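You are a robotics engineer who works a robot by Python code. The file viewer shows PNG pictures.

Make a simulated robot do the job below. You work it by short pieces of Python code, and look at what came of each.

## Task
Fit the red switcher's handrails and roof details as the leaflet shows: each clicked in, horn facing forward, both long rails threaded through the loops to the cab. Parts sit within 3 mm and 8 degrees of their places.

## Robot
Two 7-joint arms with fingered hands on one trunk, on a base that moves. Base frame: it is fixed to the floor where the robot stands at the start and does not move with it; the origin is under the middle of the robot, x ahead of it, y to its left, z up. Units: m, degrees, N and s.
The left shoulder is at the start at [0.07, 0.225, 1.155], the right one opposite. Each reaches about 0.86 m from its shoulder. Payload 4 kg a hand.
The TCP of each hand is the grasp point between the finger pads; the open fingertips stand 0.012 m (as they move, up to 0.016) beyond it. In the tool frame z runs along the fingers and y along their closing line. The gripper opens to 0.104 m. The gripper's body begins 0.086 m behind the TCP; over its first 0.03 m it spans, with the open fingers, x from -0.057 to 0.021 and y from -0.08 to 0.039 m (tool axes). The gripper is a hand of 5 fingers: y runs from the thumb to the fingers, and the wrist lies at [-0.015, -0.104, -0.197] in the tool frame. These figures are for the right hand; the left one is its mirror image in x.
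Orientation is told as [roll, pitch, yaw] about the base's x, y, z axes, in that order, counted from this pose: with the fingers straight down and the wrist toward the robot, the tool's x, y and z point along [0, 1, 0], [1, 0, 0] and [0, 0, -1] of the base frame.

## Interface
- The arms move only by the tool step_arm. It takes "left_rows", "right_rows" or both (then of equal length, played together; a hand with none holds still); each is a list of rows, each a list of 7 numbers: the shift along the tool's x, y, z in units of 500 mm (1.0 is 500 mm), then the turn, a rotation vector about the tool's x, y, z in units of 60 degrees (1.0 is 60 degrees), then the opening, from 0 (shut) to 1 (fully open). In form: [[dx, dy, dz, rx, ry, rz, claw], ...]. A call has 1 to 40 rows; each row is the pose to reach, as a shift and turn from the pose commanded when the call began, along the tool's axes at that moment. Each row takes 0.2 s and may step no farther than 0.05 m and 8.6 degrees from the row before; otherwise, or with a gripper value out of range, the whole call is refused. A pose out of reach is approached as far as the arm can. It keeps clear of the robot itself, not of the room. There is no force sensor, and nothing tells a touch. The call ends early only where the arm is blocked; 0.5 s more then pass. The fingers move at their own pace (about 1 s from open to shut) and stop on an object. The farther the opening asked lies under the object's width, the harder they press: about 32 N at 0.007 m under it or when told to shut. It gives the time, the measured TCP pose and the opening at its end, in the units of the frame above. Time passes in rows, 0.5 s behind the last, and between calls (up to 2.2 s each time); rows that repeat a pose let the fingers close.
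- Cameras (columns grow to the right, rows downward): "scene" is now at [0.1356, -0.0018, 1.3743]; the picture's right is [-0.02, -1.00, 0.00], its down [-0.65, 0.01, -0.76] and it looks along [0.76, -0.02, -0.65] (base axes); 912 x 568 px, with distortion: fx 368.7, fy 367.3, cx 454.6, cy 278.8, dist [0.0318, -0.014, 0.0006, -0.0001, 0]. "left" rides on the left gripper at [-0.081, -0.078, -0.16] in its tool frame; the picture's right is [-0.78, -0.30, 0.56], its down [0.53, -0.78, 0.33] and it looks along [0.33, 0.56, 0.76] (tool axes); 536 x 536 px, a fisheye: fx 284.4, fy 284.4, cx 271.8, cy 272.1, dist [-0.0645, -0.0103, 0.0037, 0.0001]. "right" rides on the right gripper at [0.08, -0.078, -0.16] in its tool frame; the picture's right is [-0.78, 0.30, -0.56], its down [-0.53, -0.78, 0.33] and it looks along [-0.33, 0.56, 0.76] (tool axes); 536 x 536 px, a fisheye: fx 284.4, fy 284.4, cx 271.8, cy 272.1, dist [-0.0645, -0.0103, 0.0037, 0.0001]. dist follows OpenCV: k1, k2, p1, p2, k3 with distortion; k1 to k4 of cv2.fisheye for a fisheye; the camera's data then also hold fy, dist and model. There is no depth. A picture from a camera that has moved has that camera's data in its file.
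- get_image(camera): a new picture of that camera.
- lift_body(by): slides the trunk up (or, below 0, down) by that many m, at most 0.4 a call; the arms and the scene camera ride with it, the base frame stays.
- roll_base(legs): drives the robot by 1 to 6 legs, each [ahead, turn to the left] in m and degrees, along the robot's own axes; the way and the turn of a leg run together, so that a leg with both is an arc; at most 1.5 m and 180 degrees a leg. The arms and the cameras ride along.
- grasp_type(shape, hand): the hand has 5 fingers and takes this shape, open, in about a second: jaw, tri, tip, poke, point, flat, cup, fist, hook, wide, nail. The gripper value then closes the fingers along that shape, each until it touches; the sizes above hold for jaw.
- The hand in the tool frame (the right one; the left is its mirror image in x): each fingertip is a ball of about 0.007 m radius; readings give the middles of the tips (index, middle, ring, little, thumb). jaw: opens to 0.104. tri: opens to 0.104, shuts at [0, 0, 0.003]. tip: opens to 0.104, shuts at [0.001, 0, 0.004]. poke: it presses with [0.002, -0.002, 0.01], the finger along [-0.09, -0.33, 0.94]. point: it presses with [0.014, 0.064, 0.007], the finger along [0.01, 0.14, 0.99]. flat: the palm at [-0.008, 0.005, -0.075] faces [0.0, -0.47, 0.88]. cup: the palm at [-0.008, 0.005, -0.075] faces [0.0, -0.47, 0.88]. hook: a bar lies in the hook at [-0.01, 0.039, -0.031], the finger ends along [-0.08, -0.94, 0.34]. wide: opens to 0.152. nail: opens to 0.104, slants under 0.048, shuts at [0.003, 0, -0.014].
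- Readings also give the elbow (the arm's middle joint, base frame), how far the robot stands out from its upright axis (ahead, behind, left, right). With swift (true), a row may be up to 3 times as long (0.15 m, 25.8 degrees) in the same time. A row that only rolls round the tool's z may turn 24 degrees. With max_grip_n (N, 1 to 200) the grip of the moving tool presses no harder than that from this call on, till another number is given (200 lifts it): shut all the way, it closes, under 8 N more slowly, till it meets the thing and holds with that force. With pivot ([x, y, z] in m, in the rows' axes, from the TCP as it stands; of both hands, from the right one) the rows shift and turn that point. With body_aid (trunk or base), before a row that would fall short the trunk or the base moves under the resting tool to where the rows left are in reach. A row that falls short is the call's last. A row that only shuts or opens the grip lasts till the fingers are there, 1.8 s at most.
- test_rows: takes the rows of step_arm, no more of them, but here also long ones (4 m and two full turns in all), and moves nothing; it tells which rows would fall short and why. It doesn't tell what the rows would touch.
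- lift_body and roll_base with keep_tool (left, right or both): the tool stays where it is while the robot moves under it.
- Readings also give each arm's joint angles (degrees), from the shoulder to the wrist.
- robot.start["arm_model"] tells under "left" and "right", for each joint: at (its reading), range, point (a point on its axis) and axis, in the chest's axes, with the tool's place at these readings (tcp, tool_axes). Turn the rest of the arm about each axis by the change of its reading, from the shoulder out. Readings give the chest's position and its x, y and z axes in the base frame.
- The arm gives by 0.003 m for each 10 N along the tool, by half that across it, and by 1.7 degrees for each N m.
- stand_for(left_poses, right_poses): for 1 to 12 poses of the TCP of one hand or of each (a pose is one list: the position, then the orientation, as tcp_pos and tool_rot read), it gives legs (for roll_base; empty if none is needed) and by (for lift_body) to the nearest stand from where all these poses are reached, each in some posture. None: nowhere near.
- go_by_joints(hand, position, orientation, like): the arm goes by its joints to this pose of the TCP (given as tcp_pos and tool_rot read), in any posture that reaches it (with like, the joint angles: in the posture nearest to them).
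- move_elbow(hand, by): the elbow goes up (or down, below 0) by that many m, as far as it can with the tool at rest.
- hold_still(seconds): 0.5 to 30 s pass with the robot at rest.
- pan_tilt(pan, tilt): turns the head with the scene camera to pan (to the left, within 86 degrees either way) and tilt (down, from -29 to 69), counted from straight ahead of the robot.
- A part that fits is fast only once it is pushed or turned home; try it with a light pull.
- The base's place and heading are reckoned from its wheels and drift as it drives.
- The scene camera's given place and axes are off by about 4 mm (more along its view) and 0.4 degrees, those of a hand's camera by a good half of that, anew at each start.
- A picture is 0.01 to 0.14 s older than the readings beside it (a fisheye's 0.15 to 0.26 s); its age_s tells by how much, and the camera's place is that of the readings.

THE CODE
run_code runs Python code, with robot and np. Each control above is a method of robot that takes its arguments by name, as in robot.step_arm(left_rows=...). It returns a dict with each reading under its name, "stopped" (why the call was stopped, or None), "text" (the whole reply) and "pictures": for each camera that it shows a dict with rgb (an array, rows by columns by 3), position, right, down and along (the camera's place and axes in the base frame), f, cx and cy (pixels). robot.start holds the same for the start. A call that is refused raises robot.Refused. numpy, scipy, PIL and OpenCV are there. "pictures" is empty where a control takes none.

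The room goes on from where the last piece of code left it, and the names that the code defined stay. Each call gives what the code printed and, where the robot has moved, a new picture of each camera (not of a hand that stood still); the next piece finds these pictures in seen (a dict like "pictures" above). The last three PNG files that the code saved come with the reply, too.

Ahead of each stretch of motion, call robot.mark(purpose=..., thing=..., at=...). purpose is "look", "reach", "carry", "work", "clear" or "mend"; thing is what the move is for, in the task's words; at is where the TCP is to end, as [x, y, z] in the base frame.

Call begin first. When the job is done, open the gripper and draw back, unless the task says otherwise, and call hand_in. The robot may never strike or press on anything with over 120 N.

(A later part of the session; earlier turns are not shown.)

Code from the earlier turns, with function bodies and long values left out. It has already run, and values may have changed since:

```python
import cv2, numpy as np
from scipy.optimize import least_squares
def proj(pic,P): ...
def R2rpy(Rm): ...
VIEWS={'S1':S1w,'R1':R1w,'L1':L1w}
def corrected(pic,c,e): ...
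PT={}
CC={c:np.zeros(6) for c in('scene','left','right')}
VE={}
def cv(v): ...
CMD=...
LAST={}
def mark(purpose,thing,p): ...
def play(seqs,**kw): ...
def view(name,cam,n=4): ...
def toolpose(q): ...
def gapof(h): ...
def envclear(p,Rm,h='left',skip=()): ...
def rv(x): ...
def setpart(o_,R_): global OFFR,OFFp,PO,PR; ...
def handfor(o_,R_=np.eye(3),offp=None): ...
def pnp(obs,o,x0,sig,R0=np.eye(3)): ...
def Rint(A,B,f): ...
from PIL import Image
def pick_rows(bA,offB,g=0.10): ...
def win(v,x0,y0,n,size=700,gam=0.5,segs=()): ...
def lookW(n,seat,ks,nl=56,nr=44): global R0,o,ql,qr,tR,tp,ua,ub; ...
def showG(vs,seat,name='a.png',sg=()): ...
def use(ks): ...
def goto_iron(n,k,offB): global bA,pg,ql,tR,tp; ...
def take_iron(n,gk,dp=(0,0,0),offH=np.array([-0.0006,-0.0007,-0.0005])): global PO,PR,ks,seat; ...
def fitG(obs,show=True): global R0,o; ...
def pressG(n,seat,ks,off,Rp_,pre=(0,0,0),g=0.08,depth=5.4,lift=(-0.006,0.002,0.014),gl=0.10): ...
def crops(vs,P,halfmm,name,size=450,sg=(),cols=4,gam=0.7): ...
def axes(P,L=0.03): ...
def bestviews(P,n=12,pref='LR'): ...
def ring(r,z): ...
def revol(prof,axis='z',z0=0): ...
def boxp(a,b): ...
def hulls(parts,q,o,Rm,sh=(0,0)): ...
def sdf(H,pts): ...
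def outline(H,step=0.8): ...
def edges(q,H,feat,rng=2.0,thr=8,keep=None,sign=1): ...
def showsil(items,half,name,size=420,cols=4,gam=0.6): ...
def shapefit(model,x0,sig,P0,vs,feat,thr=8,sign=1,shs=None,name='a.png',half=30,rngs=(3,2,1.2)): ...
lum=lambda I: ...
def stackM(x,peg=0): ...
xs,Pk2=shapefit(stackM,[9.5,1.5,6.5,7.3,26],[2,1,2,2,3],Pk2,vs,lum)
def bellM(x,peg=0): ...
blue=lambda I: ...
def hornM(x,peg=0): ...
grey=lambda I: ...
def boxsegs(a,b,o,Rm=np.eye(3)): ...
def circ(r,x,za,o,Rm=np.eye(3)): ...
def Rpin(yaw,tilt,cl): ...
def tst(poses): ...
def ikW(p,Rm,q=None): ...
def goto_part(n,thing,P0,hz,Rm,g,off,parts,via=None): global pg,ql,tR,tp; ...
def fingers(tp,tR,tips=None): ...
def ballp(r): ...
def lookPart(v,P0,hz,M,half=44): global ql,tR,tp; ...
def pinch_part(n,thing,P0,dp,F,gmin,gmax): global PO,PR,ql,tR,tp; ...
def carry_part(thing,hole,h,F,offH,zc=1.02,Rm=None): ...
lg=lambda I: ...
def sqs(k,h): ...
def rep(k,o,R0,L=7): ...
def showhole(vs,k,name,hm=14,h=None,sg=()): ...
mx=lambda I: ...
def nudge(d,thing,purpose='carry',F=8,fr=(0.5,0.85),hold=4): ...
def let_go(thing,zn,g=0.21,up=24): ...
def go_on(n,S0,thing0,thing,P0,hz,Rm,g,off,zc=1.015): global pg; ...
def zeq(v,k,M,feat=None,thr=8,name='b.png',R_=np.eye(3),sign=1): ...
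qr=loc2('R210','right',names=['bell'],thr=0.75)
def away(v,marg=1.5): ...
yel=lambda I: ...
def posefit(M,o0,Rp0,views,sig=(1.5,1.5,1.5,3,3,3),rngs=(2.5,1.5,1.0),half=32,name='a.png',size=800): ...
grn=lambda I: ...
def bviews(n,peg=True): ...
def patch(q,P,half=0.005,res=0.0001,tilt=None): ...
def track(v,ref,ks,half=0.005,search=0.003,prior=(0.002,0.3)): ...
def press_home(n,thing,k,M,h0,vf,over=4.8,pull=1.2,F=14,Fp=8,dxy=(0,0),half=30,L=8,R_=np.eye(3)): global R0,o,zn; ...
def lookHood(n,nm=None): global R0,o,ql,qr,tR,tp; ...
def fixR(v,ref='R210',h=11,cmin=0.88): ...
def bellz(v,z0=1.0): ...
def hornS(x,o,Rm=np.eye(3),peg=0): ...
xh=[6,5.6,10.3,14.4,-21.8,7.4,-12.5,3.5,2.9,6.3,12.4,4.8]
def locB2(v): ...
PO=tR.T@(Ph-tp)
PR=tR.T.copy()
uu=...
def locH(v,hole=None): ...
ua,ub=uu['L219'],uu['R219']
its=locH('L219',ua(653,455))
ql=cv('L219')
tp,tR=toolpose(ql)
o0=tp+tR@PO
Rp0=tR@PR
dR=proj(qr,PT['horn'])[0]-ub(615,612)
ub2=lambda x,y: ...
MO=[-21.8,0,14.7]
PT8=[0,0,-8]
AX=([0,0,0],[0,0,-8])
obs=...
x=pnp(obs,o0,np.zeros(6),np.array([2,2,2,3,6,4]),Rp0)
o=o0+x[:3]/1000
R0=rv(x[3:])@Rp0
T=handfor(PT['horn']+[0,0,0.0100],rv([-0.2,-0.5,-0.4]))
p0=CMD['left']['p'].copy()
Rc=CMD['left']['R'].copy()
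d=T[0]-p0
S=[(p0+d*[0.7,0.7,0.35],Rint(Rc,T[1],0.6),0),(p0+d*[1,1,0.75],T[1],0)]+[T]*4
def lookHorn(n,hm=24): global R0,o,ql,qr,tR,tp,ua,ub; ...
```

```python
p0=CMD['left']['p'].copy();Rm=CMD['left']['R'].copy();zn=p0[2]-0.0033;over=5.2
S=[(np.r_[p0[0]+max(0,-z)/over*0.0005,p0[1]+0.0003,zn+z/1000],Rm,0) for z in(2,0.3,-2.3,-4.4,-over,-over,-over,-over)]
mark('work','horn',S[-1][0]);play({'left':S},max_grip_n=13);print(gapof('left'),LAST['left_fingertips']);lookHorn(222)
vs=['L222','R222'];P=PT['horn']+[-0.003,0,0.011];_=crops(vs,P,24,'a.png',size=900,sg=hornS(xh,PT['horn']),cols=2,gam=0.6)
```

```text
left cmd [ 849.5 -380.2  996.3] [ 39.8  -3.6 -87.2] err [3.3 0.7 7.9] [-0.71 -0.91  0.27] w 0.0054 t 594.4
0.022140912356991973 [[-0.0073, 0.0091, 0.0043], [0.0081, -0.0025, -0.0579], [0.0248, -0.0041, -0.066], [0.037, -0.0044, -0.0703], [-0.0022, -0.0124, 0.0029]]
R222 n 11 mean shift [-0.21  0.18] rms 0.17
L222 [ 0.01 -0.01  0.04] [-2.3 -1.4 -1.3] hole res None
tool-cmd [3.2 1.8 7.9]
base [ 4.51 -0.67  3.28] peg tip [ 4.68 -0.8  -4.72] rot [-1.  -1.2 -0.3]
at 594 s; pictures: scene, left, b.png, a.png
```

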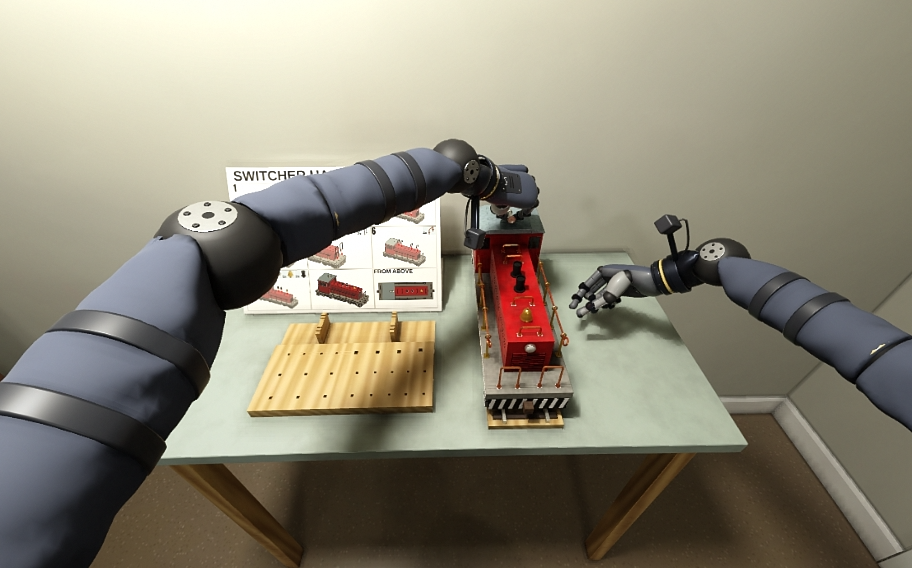

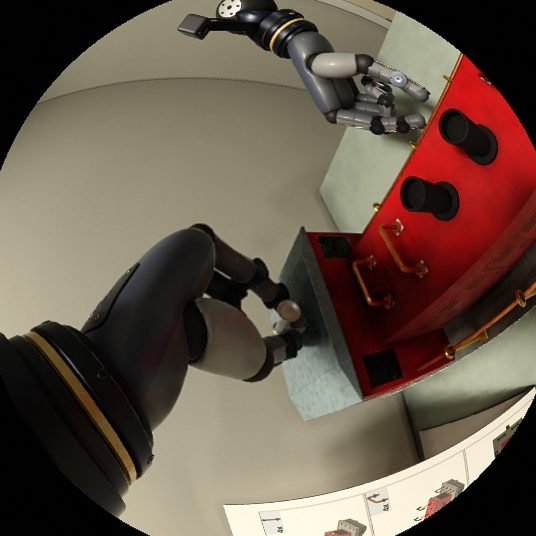

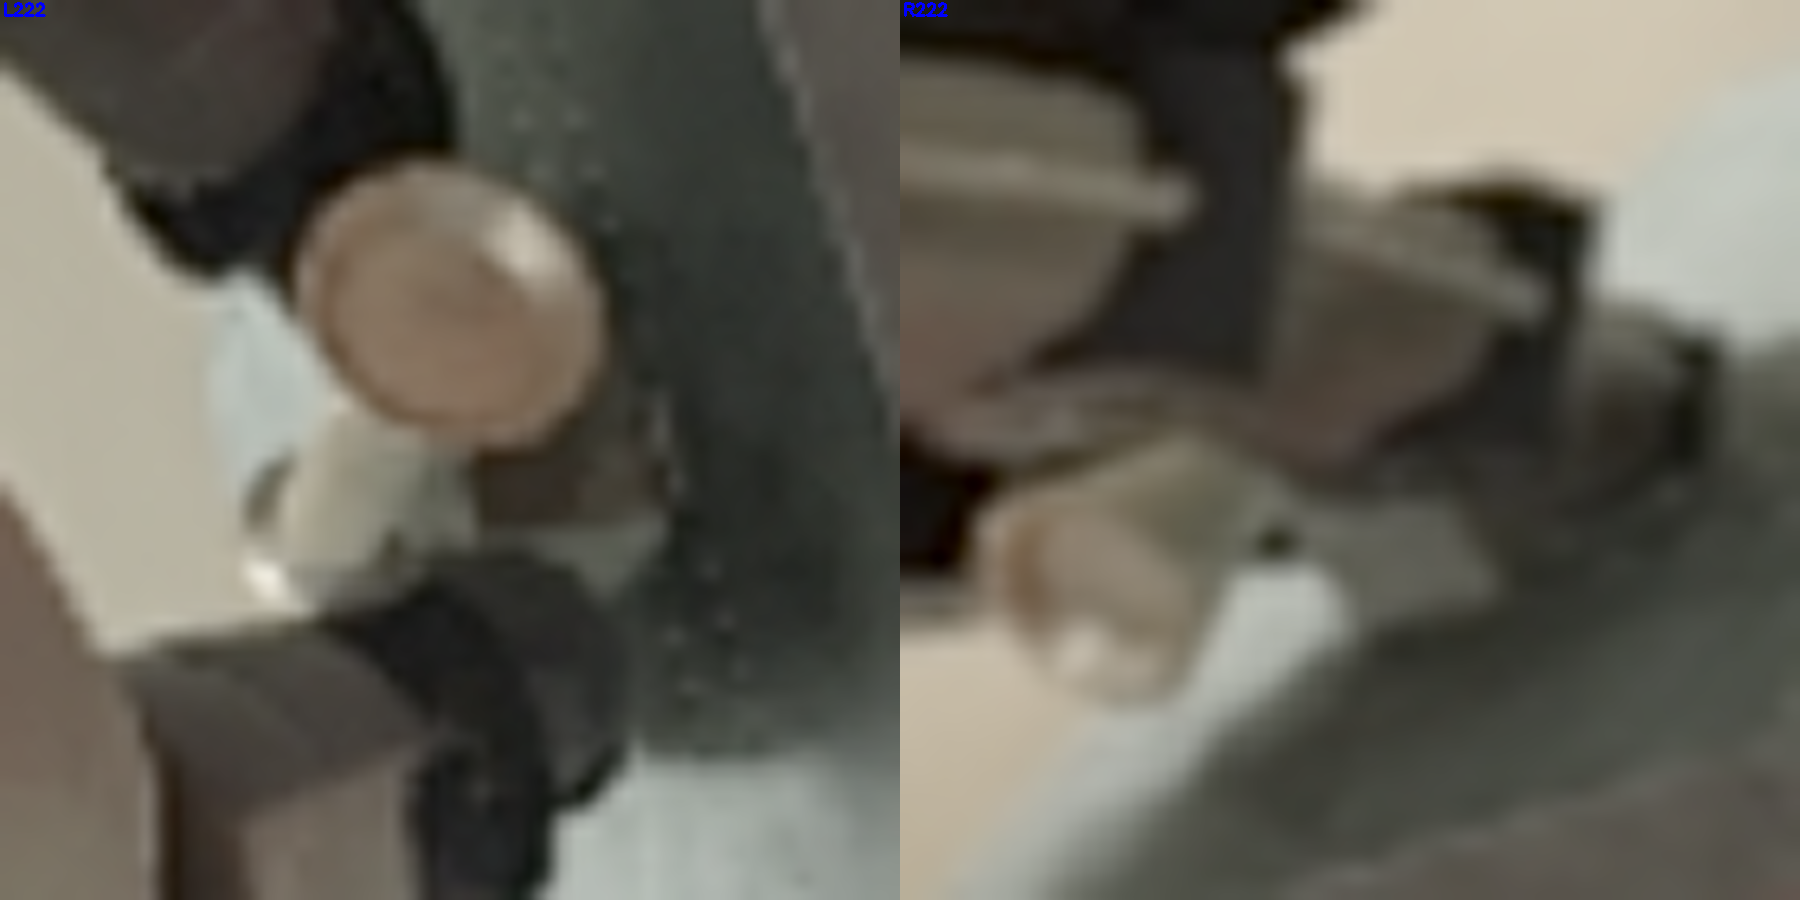

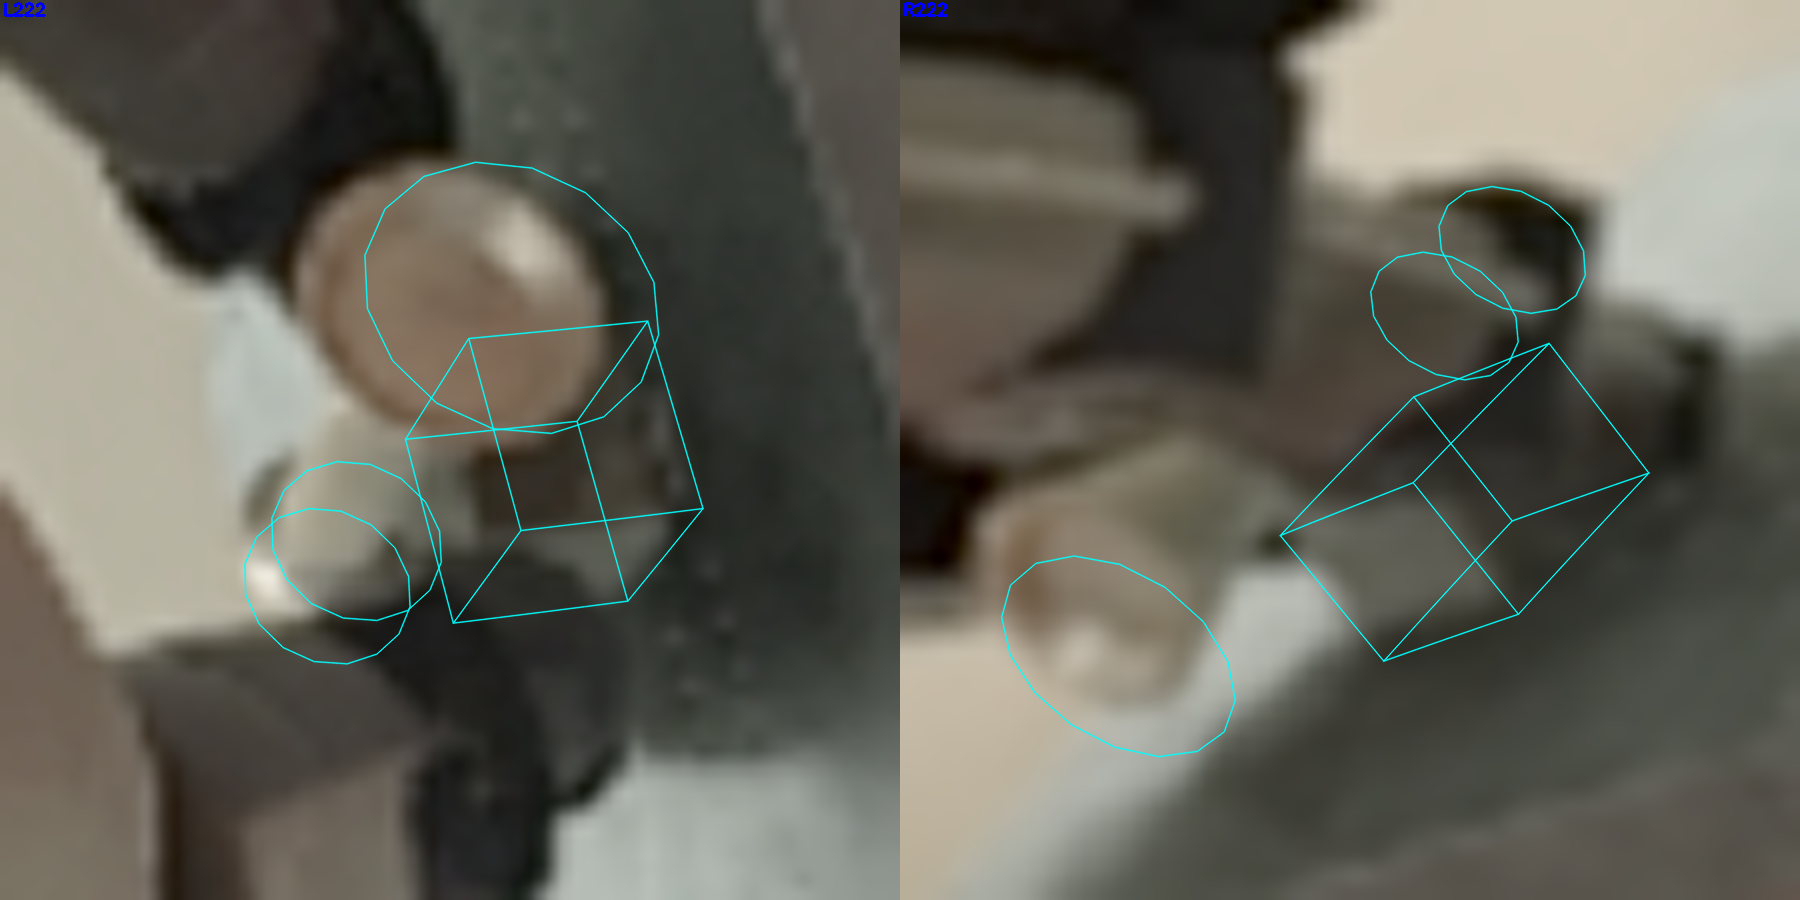

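```python
print(LAST['text']);print([((f-PT['horn'])*1000).round(1).tolist() for f in fingers(tp,tR)]);print(envclear(tp,tR))
Image.fromarray(cv('R222')['f32'].clip(0,255).astype(np.uint8)).resize((1072,1072),Image.BICUBIC).save('a.png')
```

```text
time_s: 594.4
left_tcp_pos: [0.9113, -0.2018, 1.0042]
left_tool_rot: [40.7, -4.4, -75.5]
left_gripper_width: 0.0054
left_shape: tip
left_fingertips: [[-0.0073, 0.0091, 0.0043], [0.0081, -0.0025, -0.0579], [0.0248, -0.0041, -0.066], [0.037, -0.0044, -0.0703], [-0.0022, -0.0124, 0.0029]]
left_joint angles: [94.4, -1.6, -101.2, 44.7, 105.8, -29.2, -57.1]
left_elbow: [0.5033, 0.0388, 1.1783]
right_tcp_pos: [0.7983, -0.3451, 0.8857]
right_tool_rot: [51.8, 17.0, 20.1]
right_gripper_width: 0.0117
right_shape: tip
right_fingertips: [[0.0012, 0.0135, 0.0039], [-0.009, -0.0036, -0.0473], [-0.0249, -0.0081, -0.0544], [-0.0362, -0.0083, -0.0613], [-0.0005, -0.0147, 0.0028]]
right_joint angles: [61.9, 51.1, -66.9, 68.5, -62.1, 56.2, -164.9]
right_elbow: [0.5079, -0.6398, 1.0588]
left joints allow a turn about the tool's z of: [20.0, 0.0]
trunk travel left (down, up): [-0.65, 0.29]
robot x, y, heading: [0.151, -0.2334, 11.4]
stands out: [0.771, 0.27, 0.308, 0.543]
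chest position: [0.1503, -0.2336, 1.1553]
chest axes: [[0.9802, 0.1981, 0.0], [-0.1981, 0.9802, 0.0001], [0.0, -0.0001, 1.0]]
head pan, tilt: [-1.2, 40.8]
[[0.2, -11.1, 8.3], [2.0, 10.8, 11.0]]
{'cab': 16, 'roof': 14, 'roof2': 6, 'hood': 48, 'table': 195, 'deck': 116, 'stL': 76, 'stR': 77, 'board': 228, 'parts': 218, 'lamp': 150, 'hoopsE': 167, 'g1': 48, 'g2': 71, 'g3': 99, 'g4': 121, 'st1': 82, 'st2': 97, 'bell': 106}
at 594 s; pictures: a.png
```

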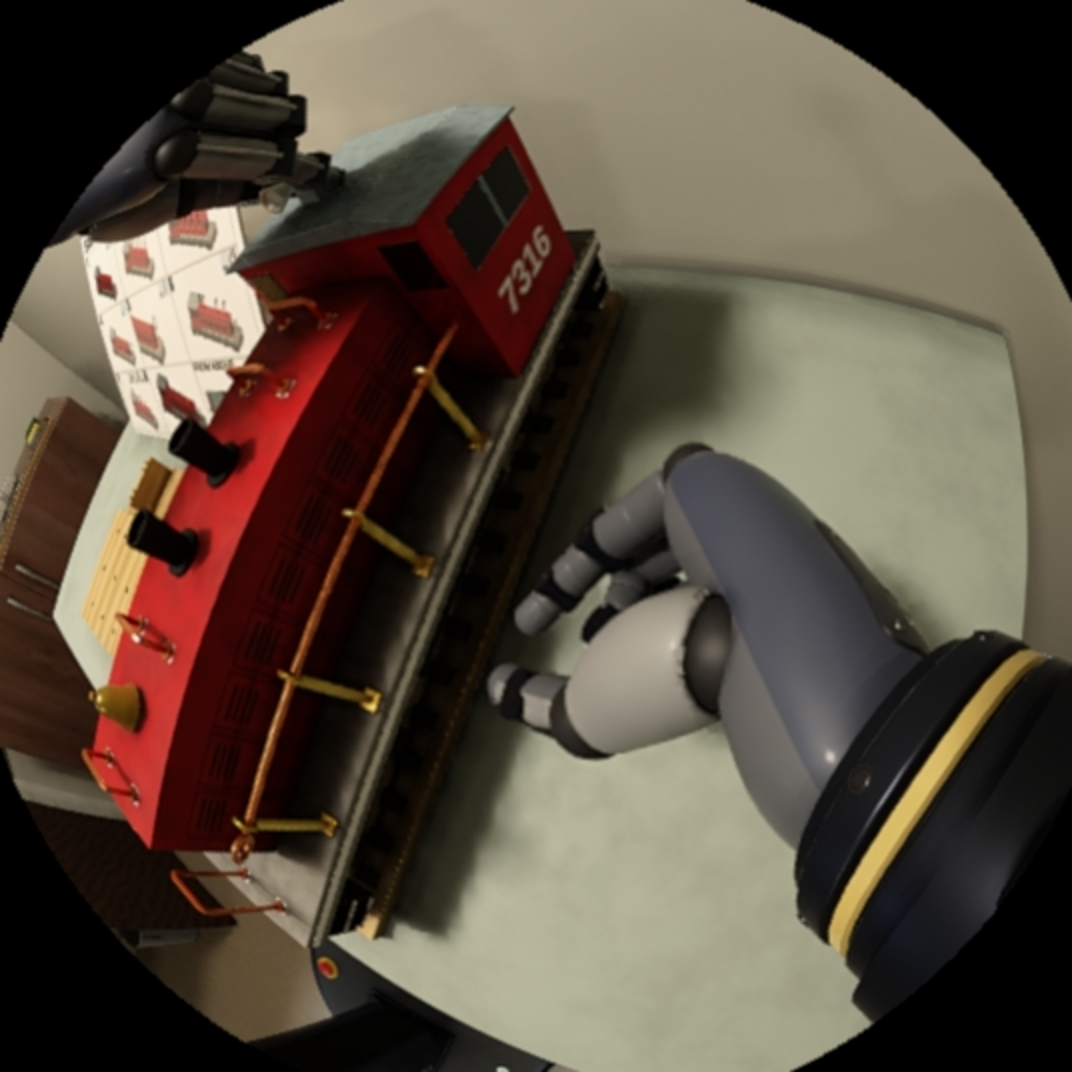

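```python
p0=CMD['left']['p'].copy();Rm=CMD['left']['R'].copy();xy=np.array([0.8490,-0.3803])
S=[(np.r_[xy,z/1000],Rm,0) for z in(998.5,1001,1002.8,1003.4)]+[(np.r_[xy,1.0036],Rm,0.15)]*3+[(np.r_[xy,z/1000],Rm,0.15) for z in(1007,1013,1018.5)]+[(np.r_[xy,1.0200],Rm,0.12)]*4
mark('mend','horn',S[-1][0]);play({'left':S},max_grip_n=5);print(gapof('left'),LAST['left_fingertips']);lookHorn(223)
vs=['L223','R223'];P=PT['horn']+[-0.003,0,0.011];_=crops(vs,P,24,'a.png',size=900,sg=hornS(xh,PT['horn']),cols=2,gam=0.6);print([((f-PT['horn'])*1000).round(1).tolist() for f in fingers(tp,tR)])
```

```text
left cmd [ 849.  -380.3 1020. ] [ 39.8  -3.6 -87.2] err [ 0.5  0.8 -1.5] [ 0.04  0.13 -0.1 ] w 0.0132 t 598.2
0.026564073482807562 [[-0.0011, 0.0129, 0.0043], [0.0096, -0.0046, -0.0471], [0.025, -0.0075, -0.0553], [0.0363, -0.0084, -0.061], [0.0003, -0.0136, 0.0031]]
R223 n 11 mean shift [-0.01 -0.36] rms 0.16
L223 [ 0.   -0.   -0.04] [-0.8 -0.3 -1.4] hole res None
tool-cmd [-0.3  1.6 -0.6]
base [ 0.25 -0.86 18.4 ] peg tip [ 0.3  -0.88 10.4 ] rot [-0.1 -0.3 -0.7]
[[0.9, -14.7, 27.6], [-0.0, 11.9, 27.7]]
at 598 s; pictures: scene, left, b.png, a.png
```

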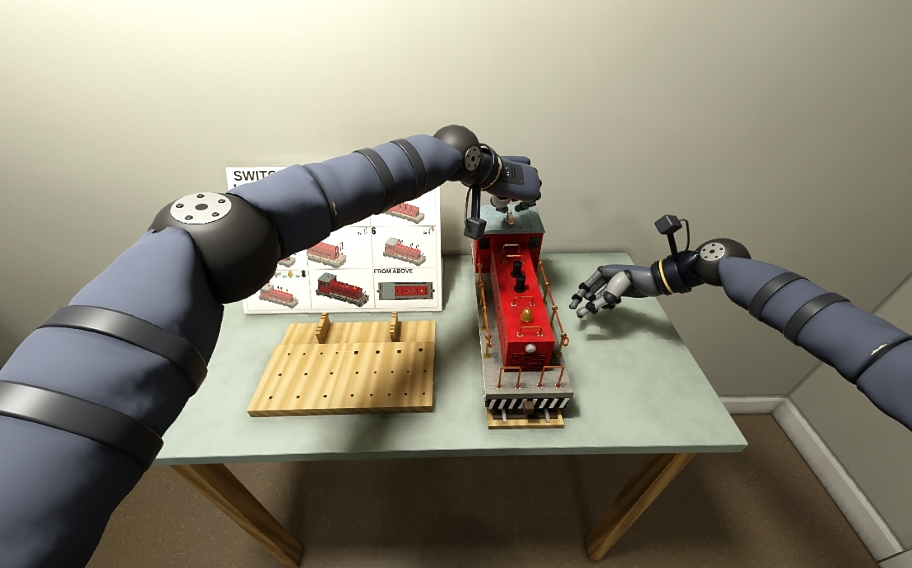

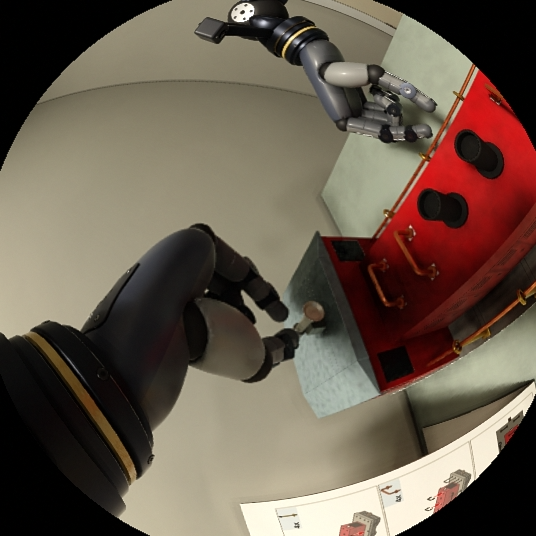

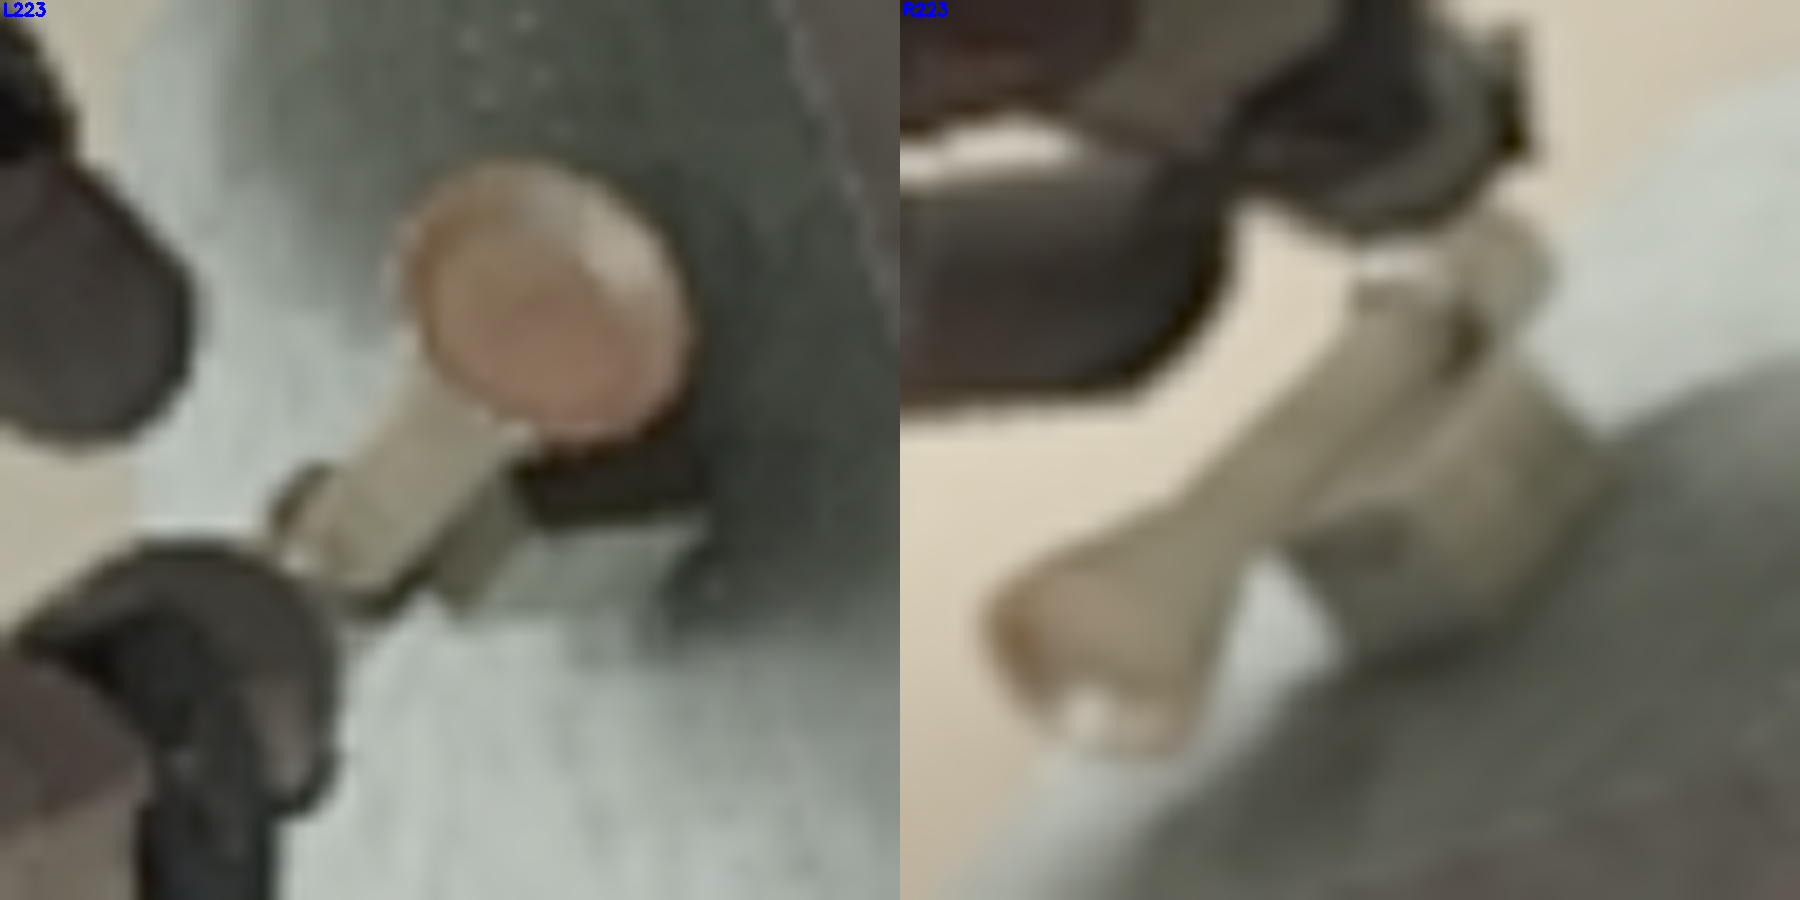

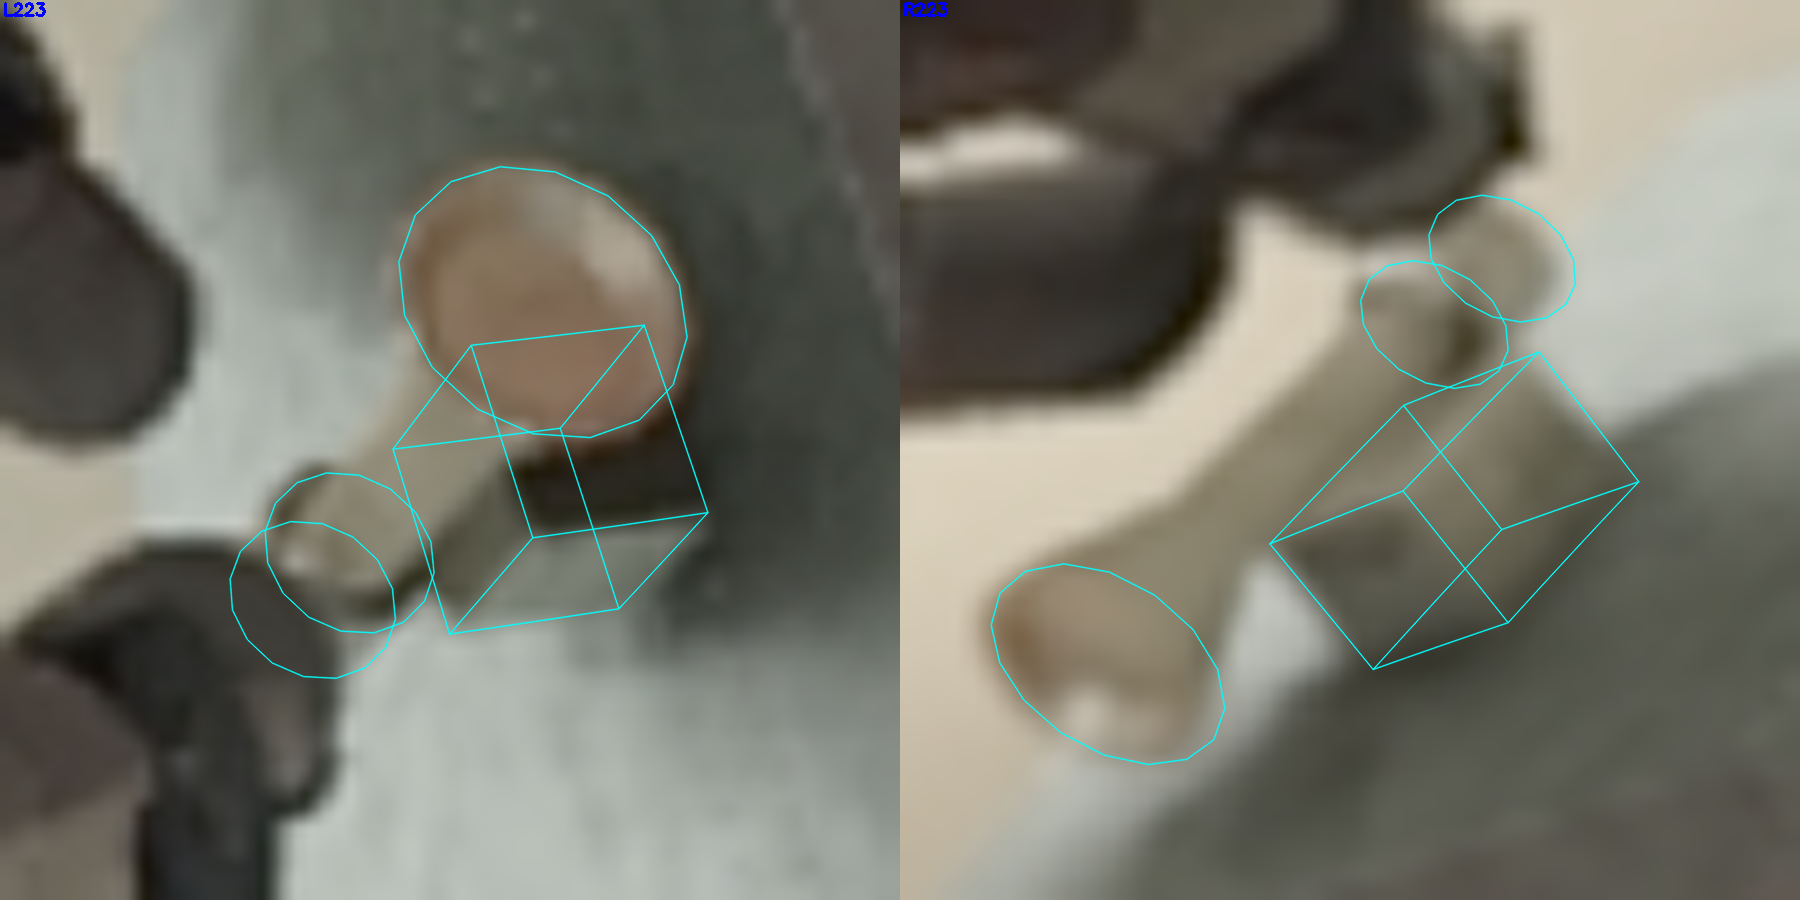

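```python
Rm=CMD['left']['R'].copy();xy=np.array([0.8478,-0.3793])
S=[(np.r_[xy,1.0203],Rm,0)]*2+[(np.r_[xy,z/1000],Rm,0) for z in(1017.5,1015,1013,1011,1009.6,1009.6,1009.6,1009.6)]
mark('work','horn',S[-1][0]);play({'left':S},max_grip_n=4);print(gapof('left'),LAST['left_fingertips']);lookHorn(224)
vs=['L224','R224'];P=PT['horn']+[-0.003,0,0.011];_=crops(vs,P,24,'a.png',size=900,sg=hornS(xh,PT['horn']),cols=2,gam=0.6);print([((f-PT['horn'])*1000).round(1).tolist() for f in fingers(tp,tR)])
```

```text
left cmd [ 847.8 -379.3 1009.6] [ 39.8  -3.6 -87.2] err [0.  0.2 7.5] [-0.23 -0.49 -0.16] w 0.0003 t 600.2
0.012532757078951143 [[-0.0013, 0.005, 0.0039], [0.0082, -0.0044, -0.0544], [0.0256, -0.0063, -0.0616], [0.0365, -0.0059, -0.068], [0.0012, -0.0071, 0.0018]]
R224 n 11 mean shift [ 0.48 -0.81] rms 0.36
L224 [-0.01  0.01 -0.04] [-2.  -0.9 -0.5] hole res None
tool-cmd [-0.8  1.4  5.9]
base [-1.27 -0.22 14.56] peg tip [-1.15 -0.29  6.57] rot [-0.5 -0.8 -0.7]
[[-1.5, -6.1, 23.5], [-1.5, 6.2, 25.8]]
at 600 s; pictures: scene, left, b.png, a.png
```

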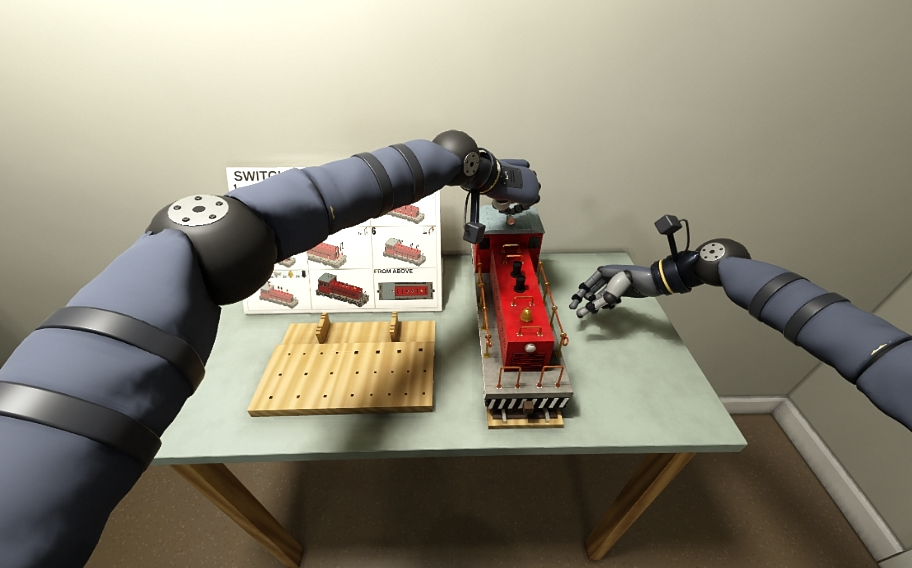

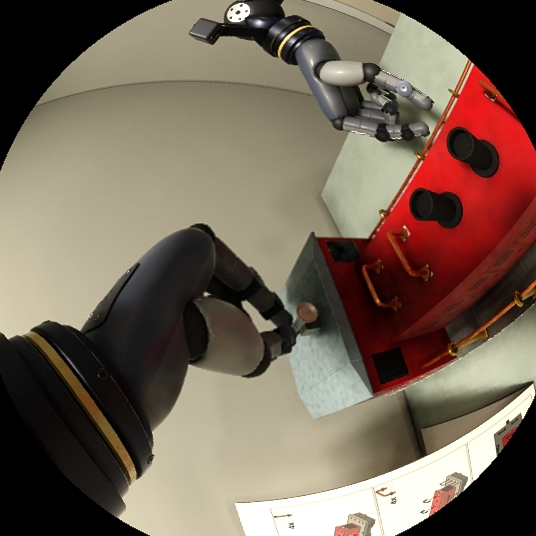

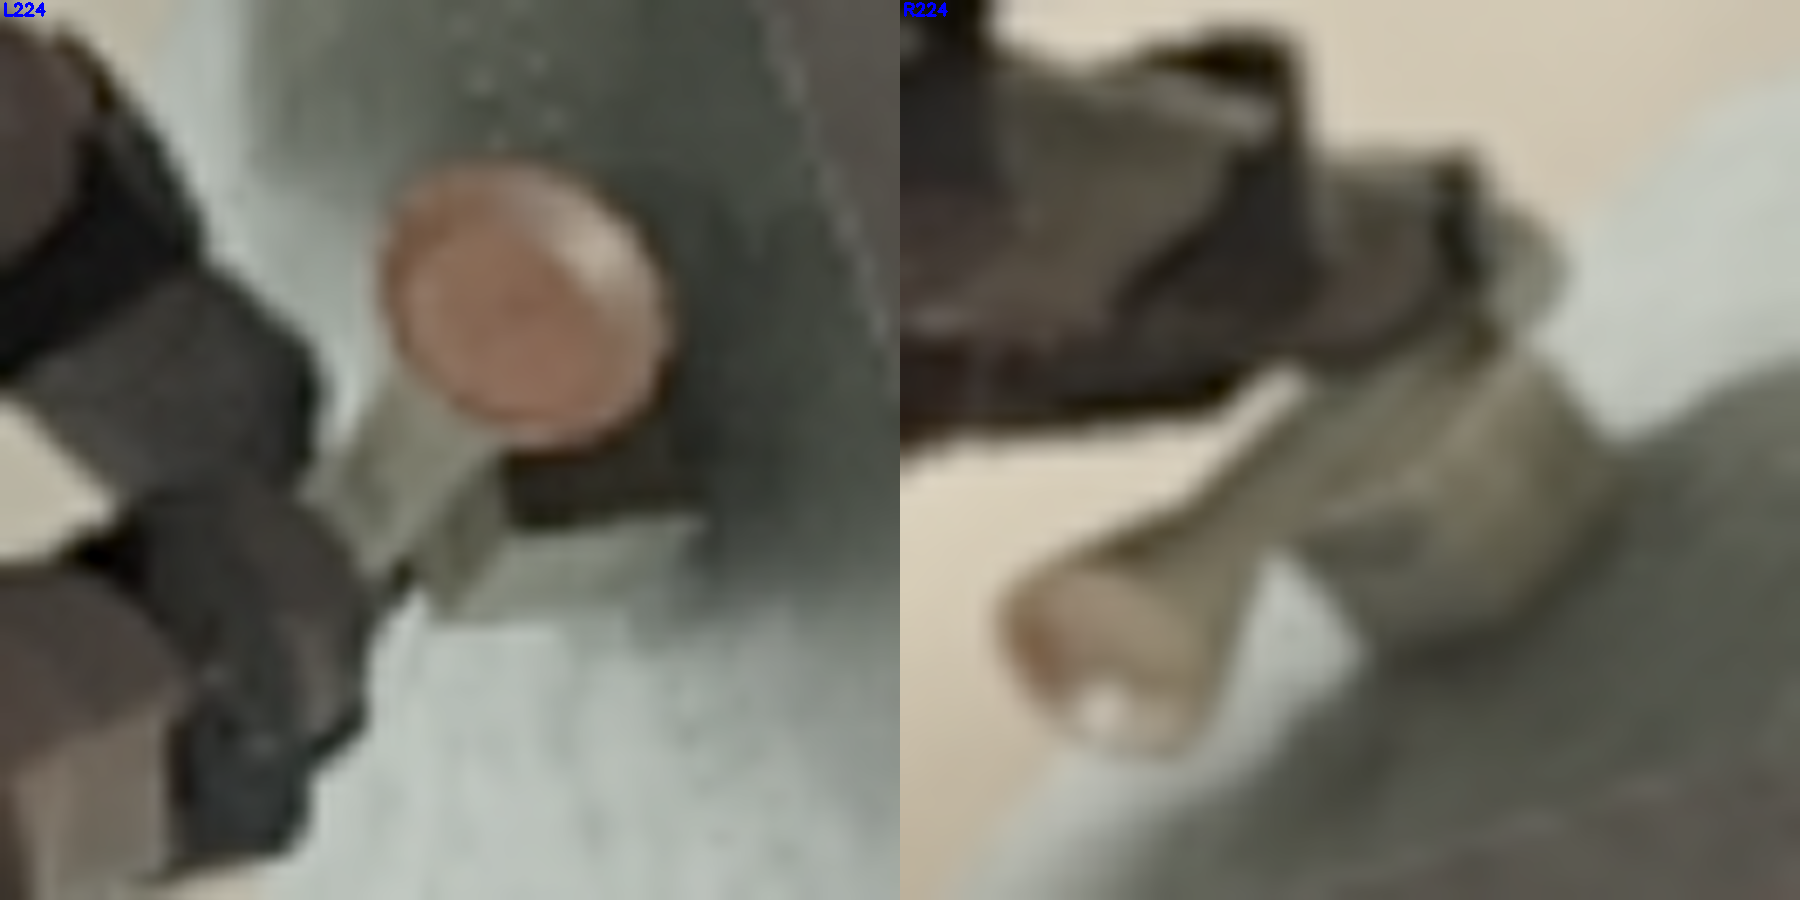

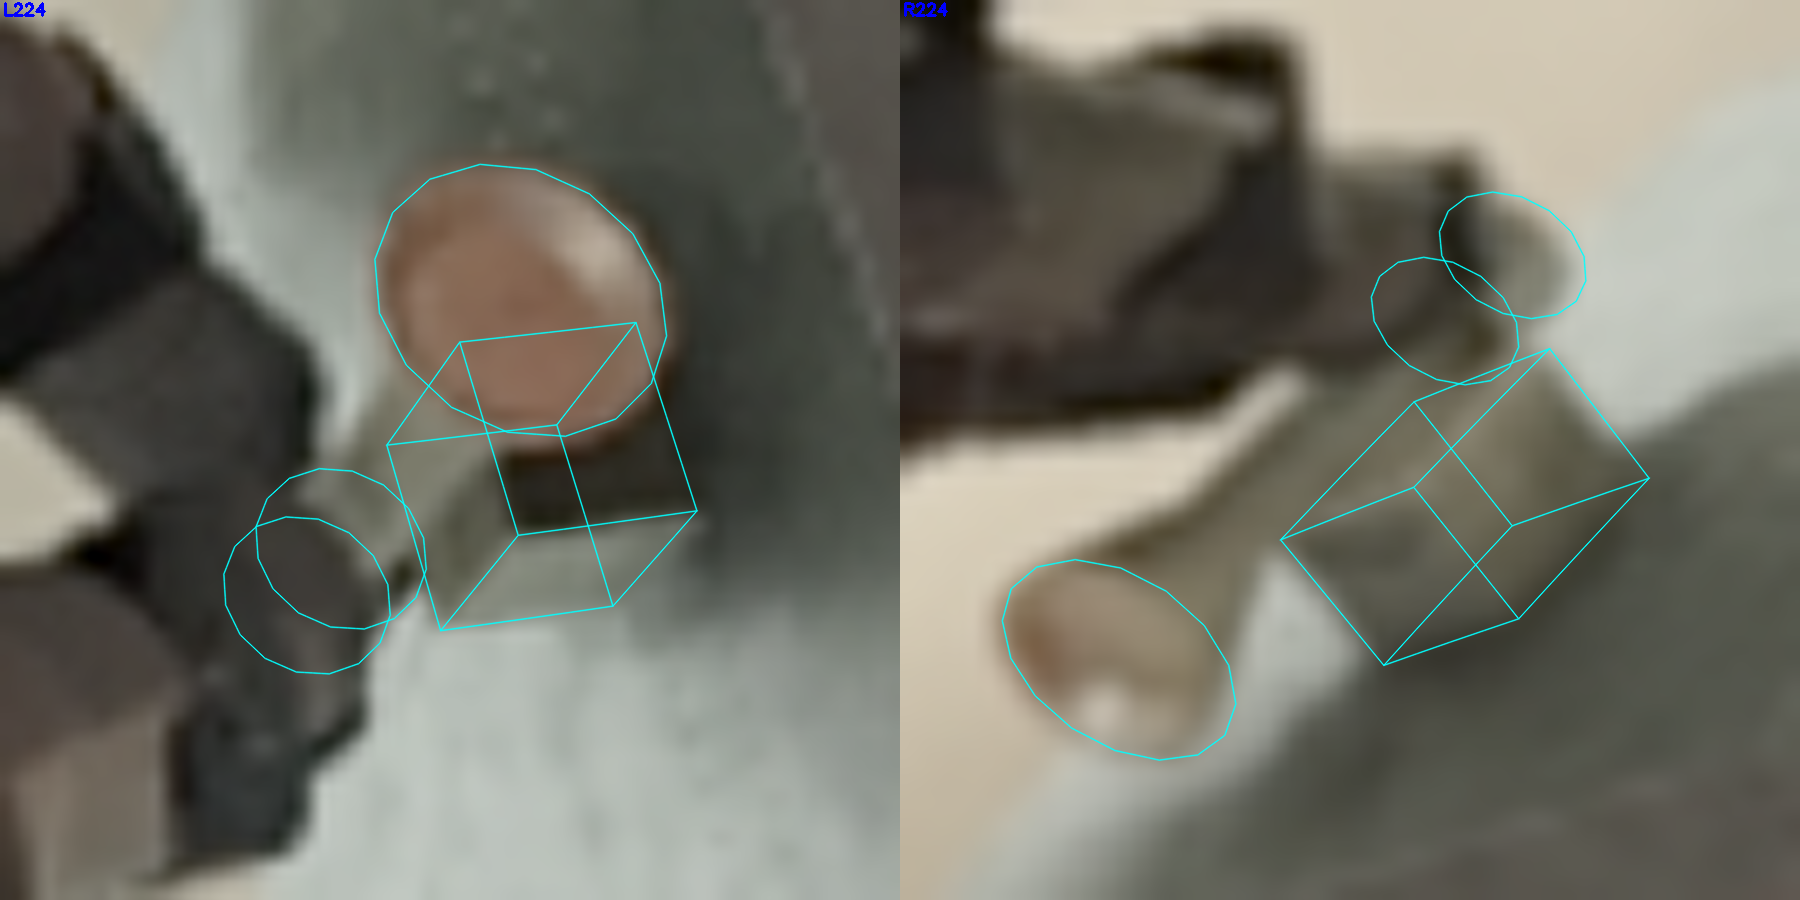

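```python
Rm=CMD['left']['R'].copy();xy0=CMD['left']['p'][:2].copy();xy=np.array([0.8490,-0.3797]);zp=1.0016
S=[(np.r_[xy0,1.0135],Rm,0),(np.r_[xy0,1.0175],Rm,0),(np.r_[xy0,1.0185],Rm,0.17),(np.r_[xy,1.0175],Rm,0.17),(np.r_[xy,1.012],Rm,0.17),(np.r_[xy,1.005],Rm,0.17),(np.r_[xy,zp],Rm,0.17),(np.r_[xy,zp],Rm,0.17)]+[(np.r_[xy,zp],Rm,0)]*4
mark('work','horn',np.r_[xy,zp+0.0015]);play({'left':S},max_grip_n=4);print(gapof('left'),LAST['left_fingertips']);lookHorn(225);print([((f-PT['horn'])*1000).round(1).tolist() for f in fingers(tp,tR)])
play({'left':[(np.r_[xy,zp+z/1000],Rm,0) for z in(0.8,1.5,1.5,1.5,1.5)]},max_grip_n=4);print(gapof('left'),LAST['left_fingertips']);lookHorn(226);print([((f-PT['horn'])*1000).round(1).tolist() for f in fingers(tp,tR)])
P=PT['horn']+[-0.003,0,0.011];_=crops(['L225','R225','L226','R226'],P,24,'a.png',size=700,sg=hornS(xh,PT['horn']),cols=2,gam=0.6)
```

```text
left cmd [ 849.  -379.7 1001.6] [ 39.8  -3.6 -87.2] err [1.  1.1 0.6] [ 0.04  0.03 -0.2 ] w 0.0063 t 604.0
0.023517440336907416 [[-0.001, 0.0108, 0.0038], [0.007, -0.0031, -0.0535], [0.0255, -0.0074, -0.0605], [0.0352, -0.0075, -0.0662], [-0.0001, -0.0127, 0.0037]]
R225 n 11 mean shift [0.28 0.07] rms 0.17
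L225 [-0.03  0.03 -0.05] [-0.4 -0.3 -0.2] hole res None
tool-cmd [-0.1  2.6 -0.4]
base [0.42 0.7  0.25] peg tip [ 0.47  0.66 -7.75] rot [-0.3 -0.4 -0.7]
[[0.7, -11.0, 9.8], [0.3, 12.5, 8.9]]
left cmd [ 849.  -379.7 1003.1] [ 39.8  -3.6 -87.2] err [ 0.1  1.7 -0.5] [-0.06  0.12 -0.1 ] w 0.0062 t 605.1
0.023517440336907416 [[-0.001, 0.0108, 0.0038], [0.0081, -0.003, -0.0553], [0.0255, -0.007, -0.062], [0.035, -0.0073, -0.0674], [-0.0001, -0.0127, 0.0037]]
R226 n 11 mean shift [-0.07  0.07] rms 0.11
L226 [-0.05  0.02 -0.05] [-0.8 -0.6 -0.7] hole res None
tool-cmd [-0.1  2.4 -1.3]
base [0.48 0.54 0.84] peg tip [ 0.52  0.51 -7.16] rot [-0.2 -0.3 -0.8]
[[0.8, -11.2, 10.3], [0.4, 12.3, 9.5]]
at 605 s; pictures: scene, left, b.png, a.png
```

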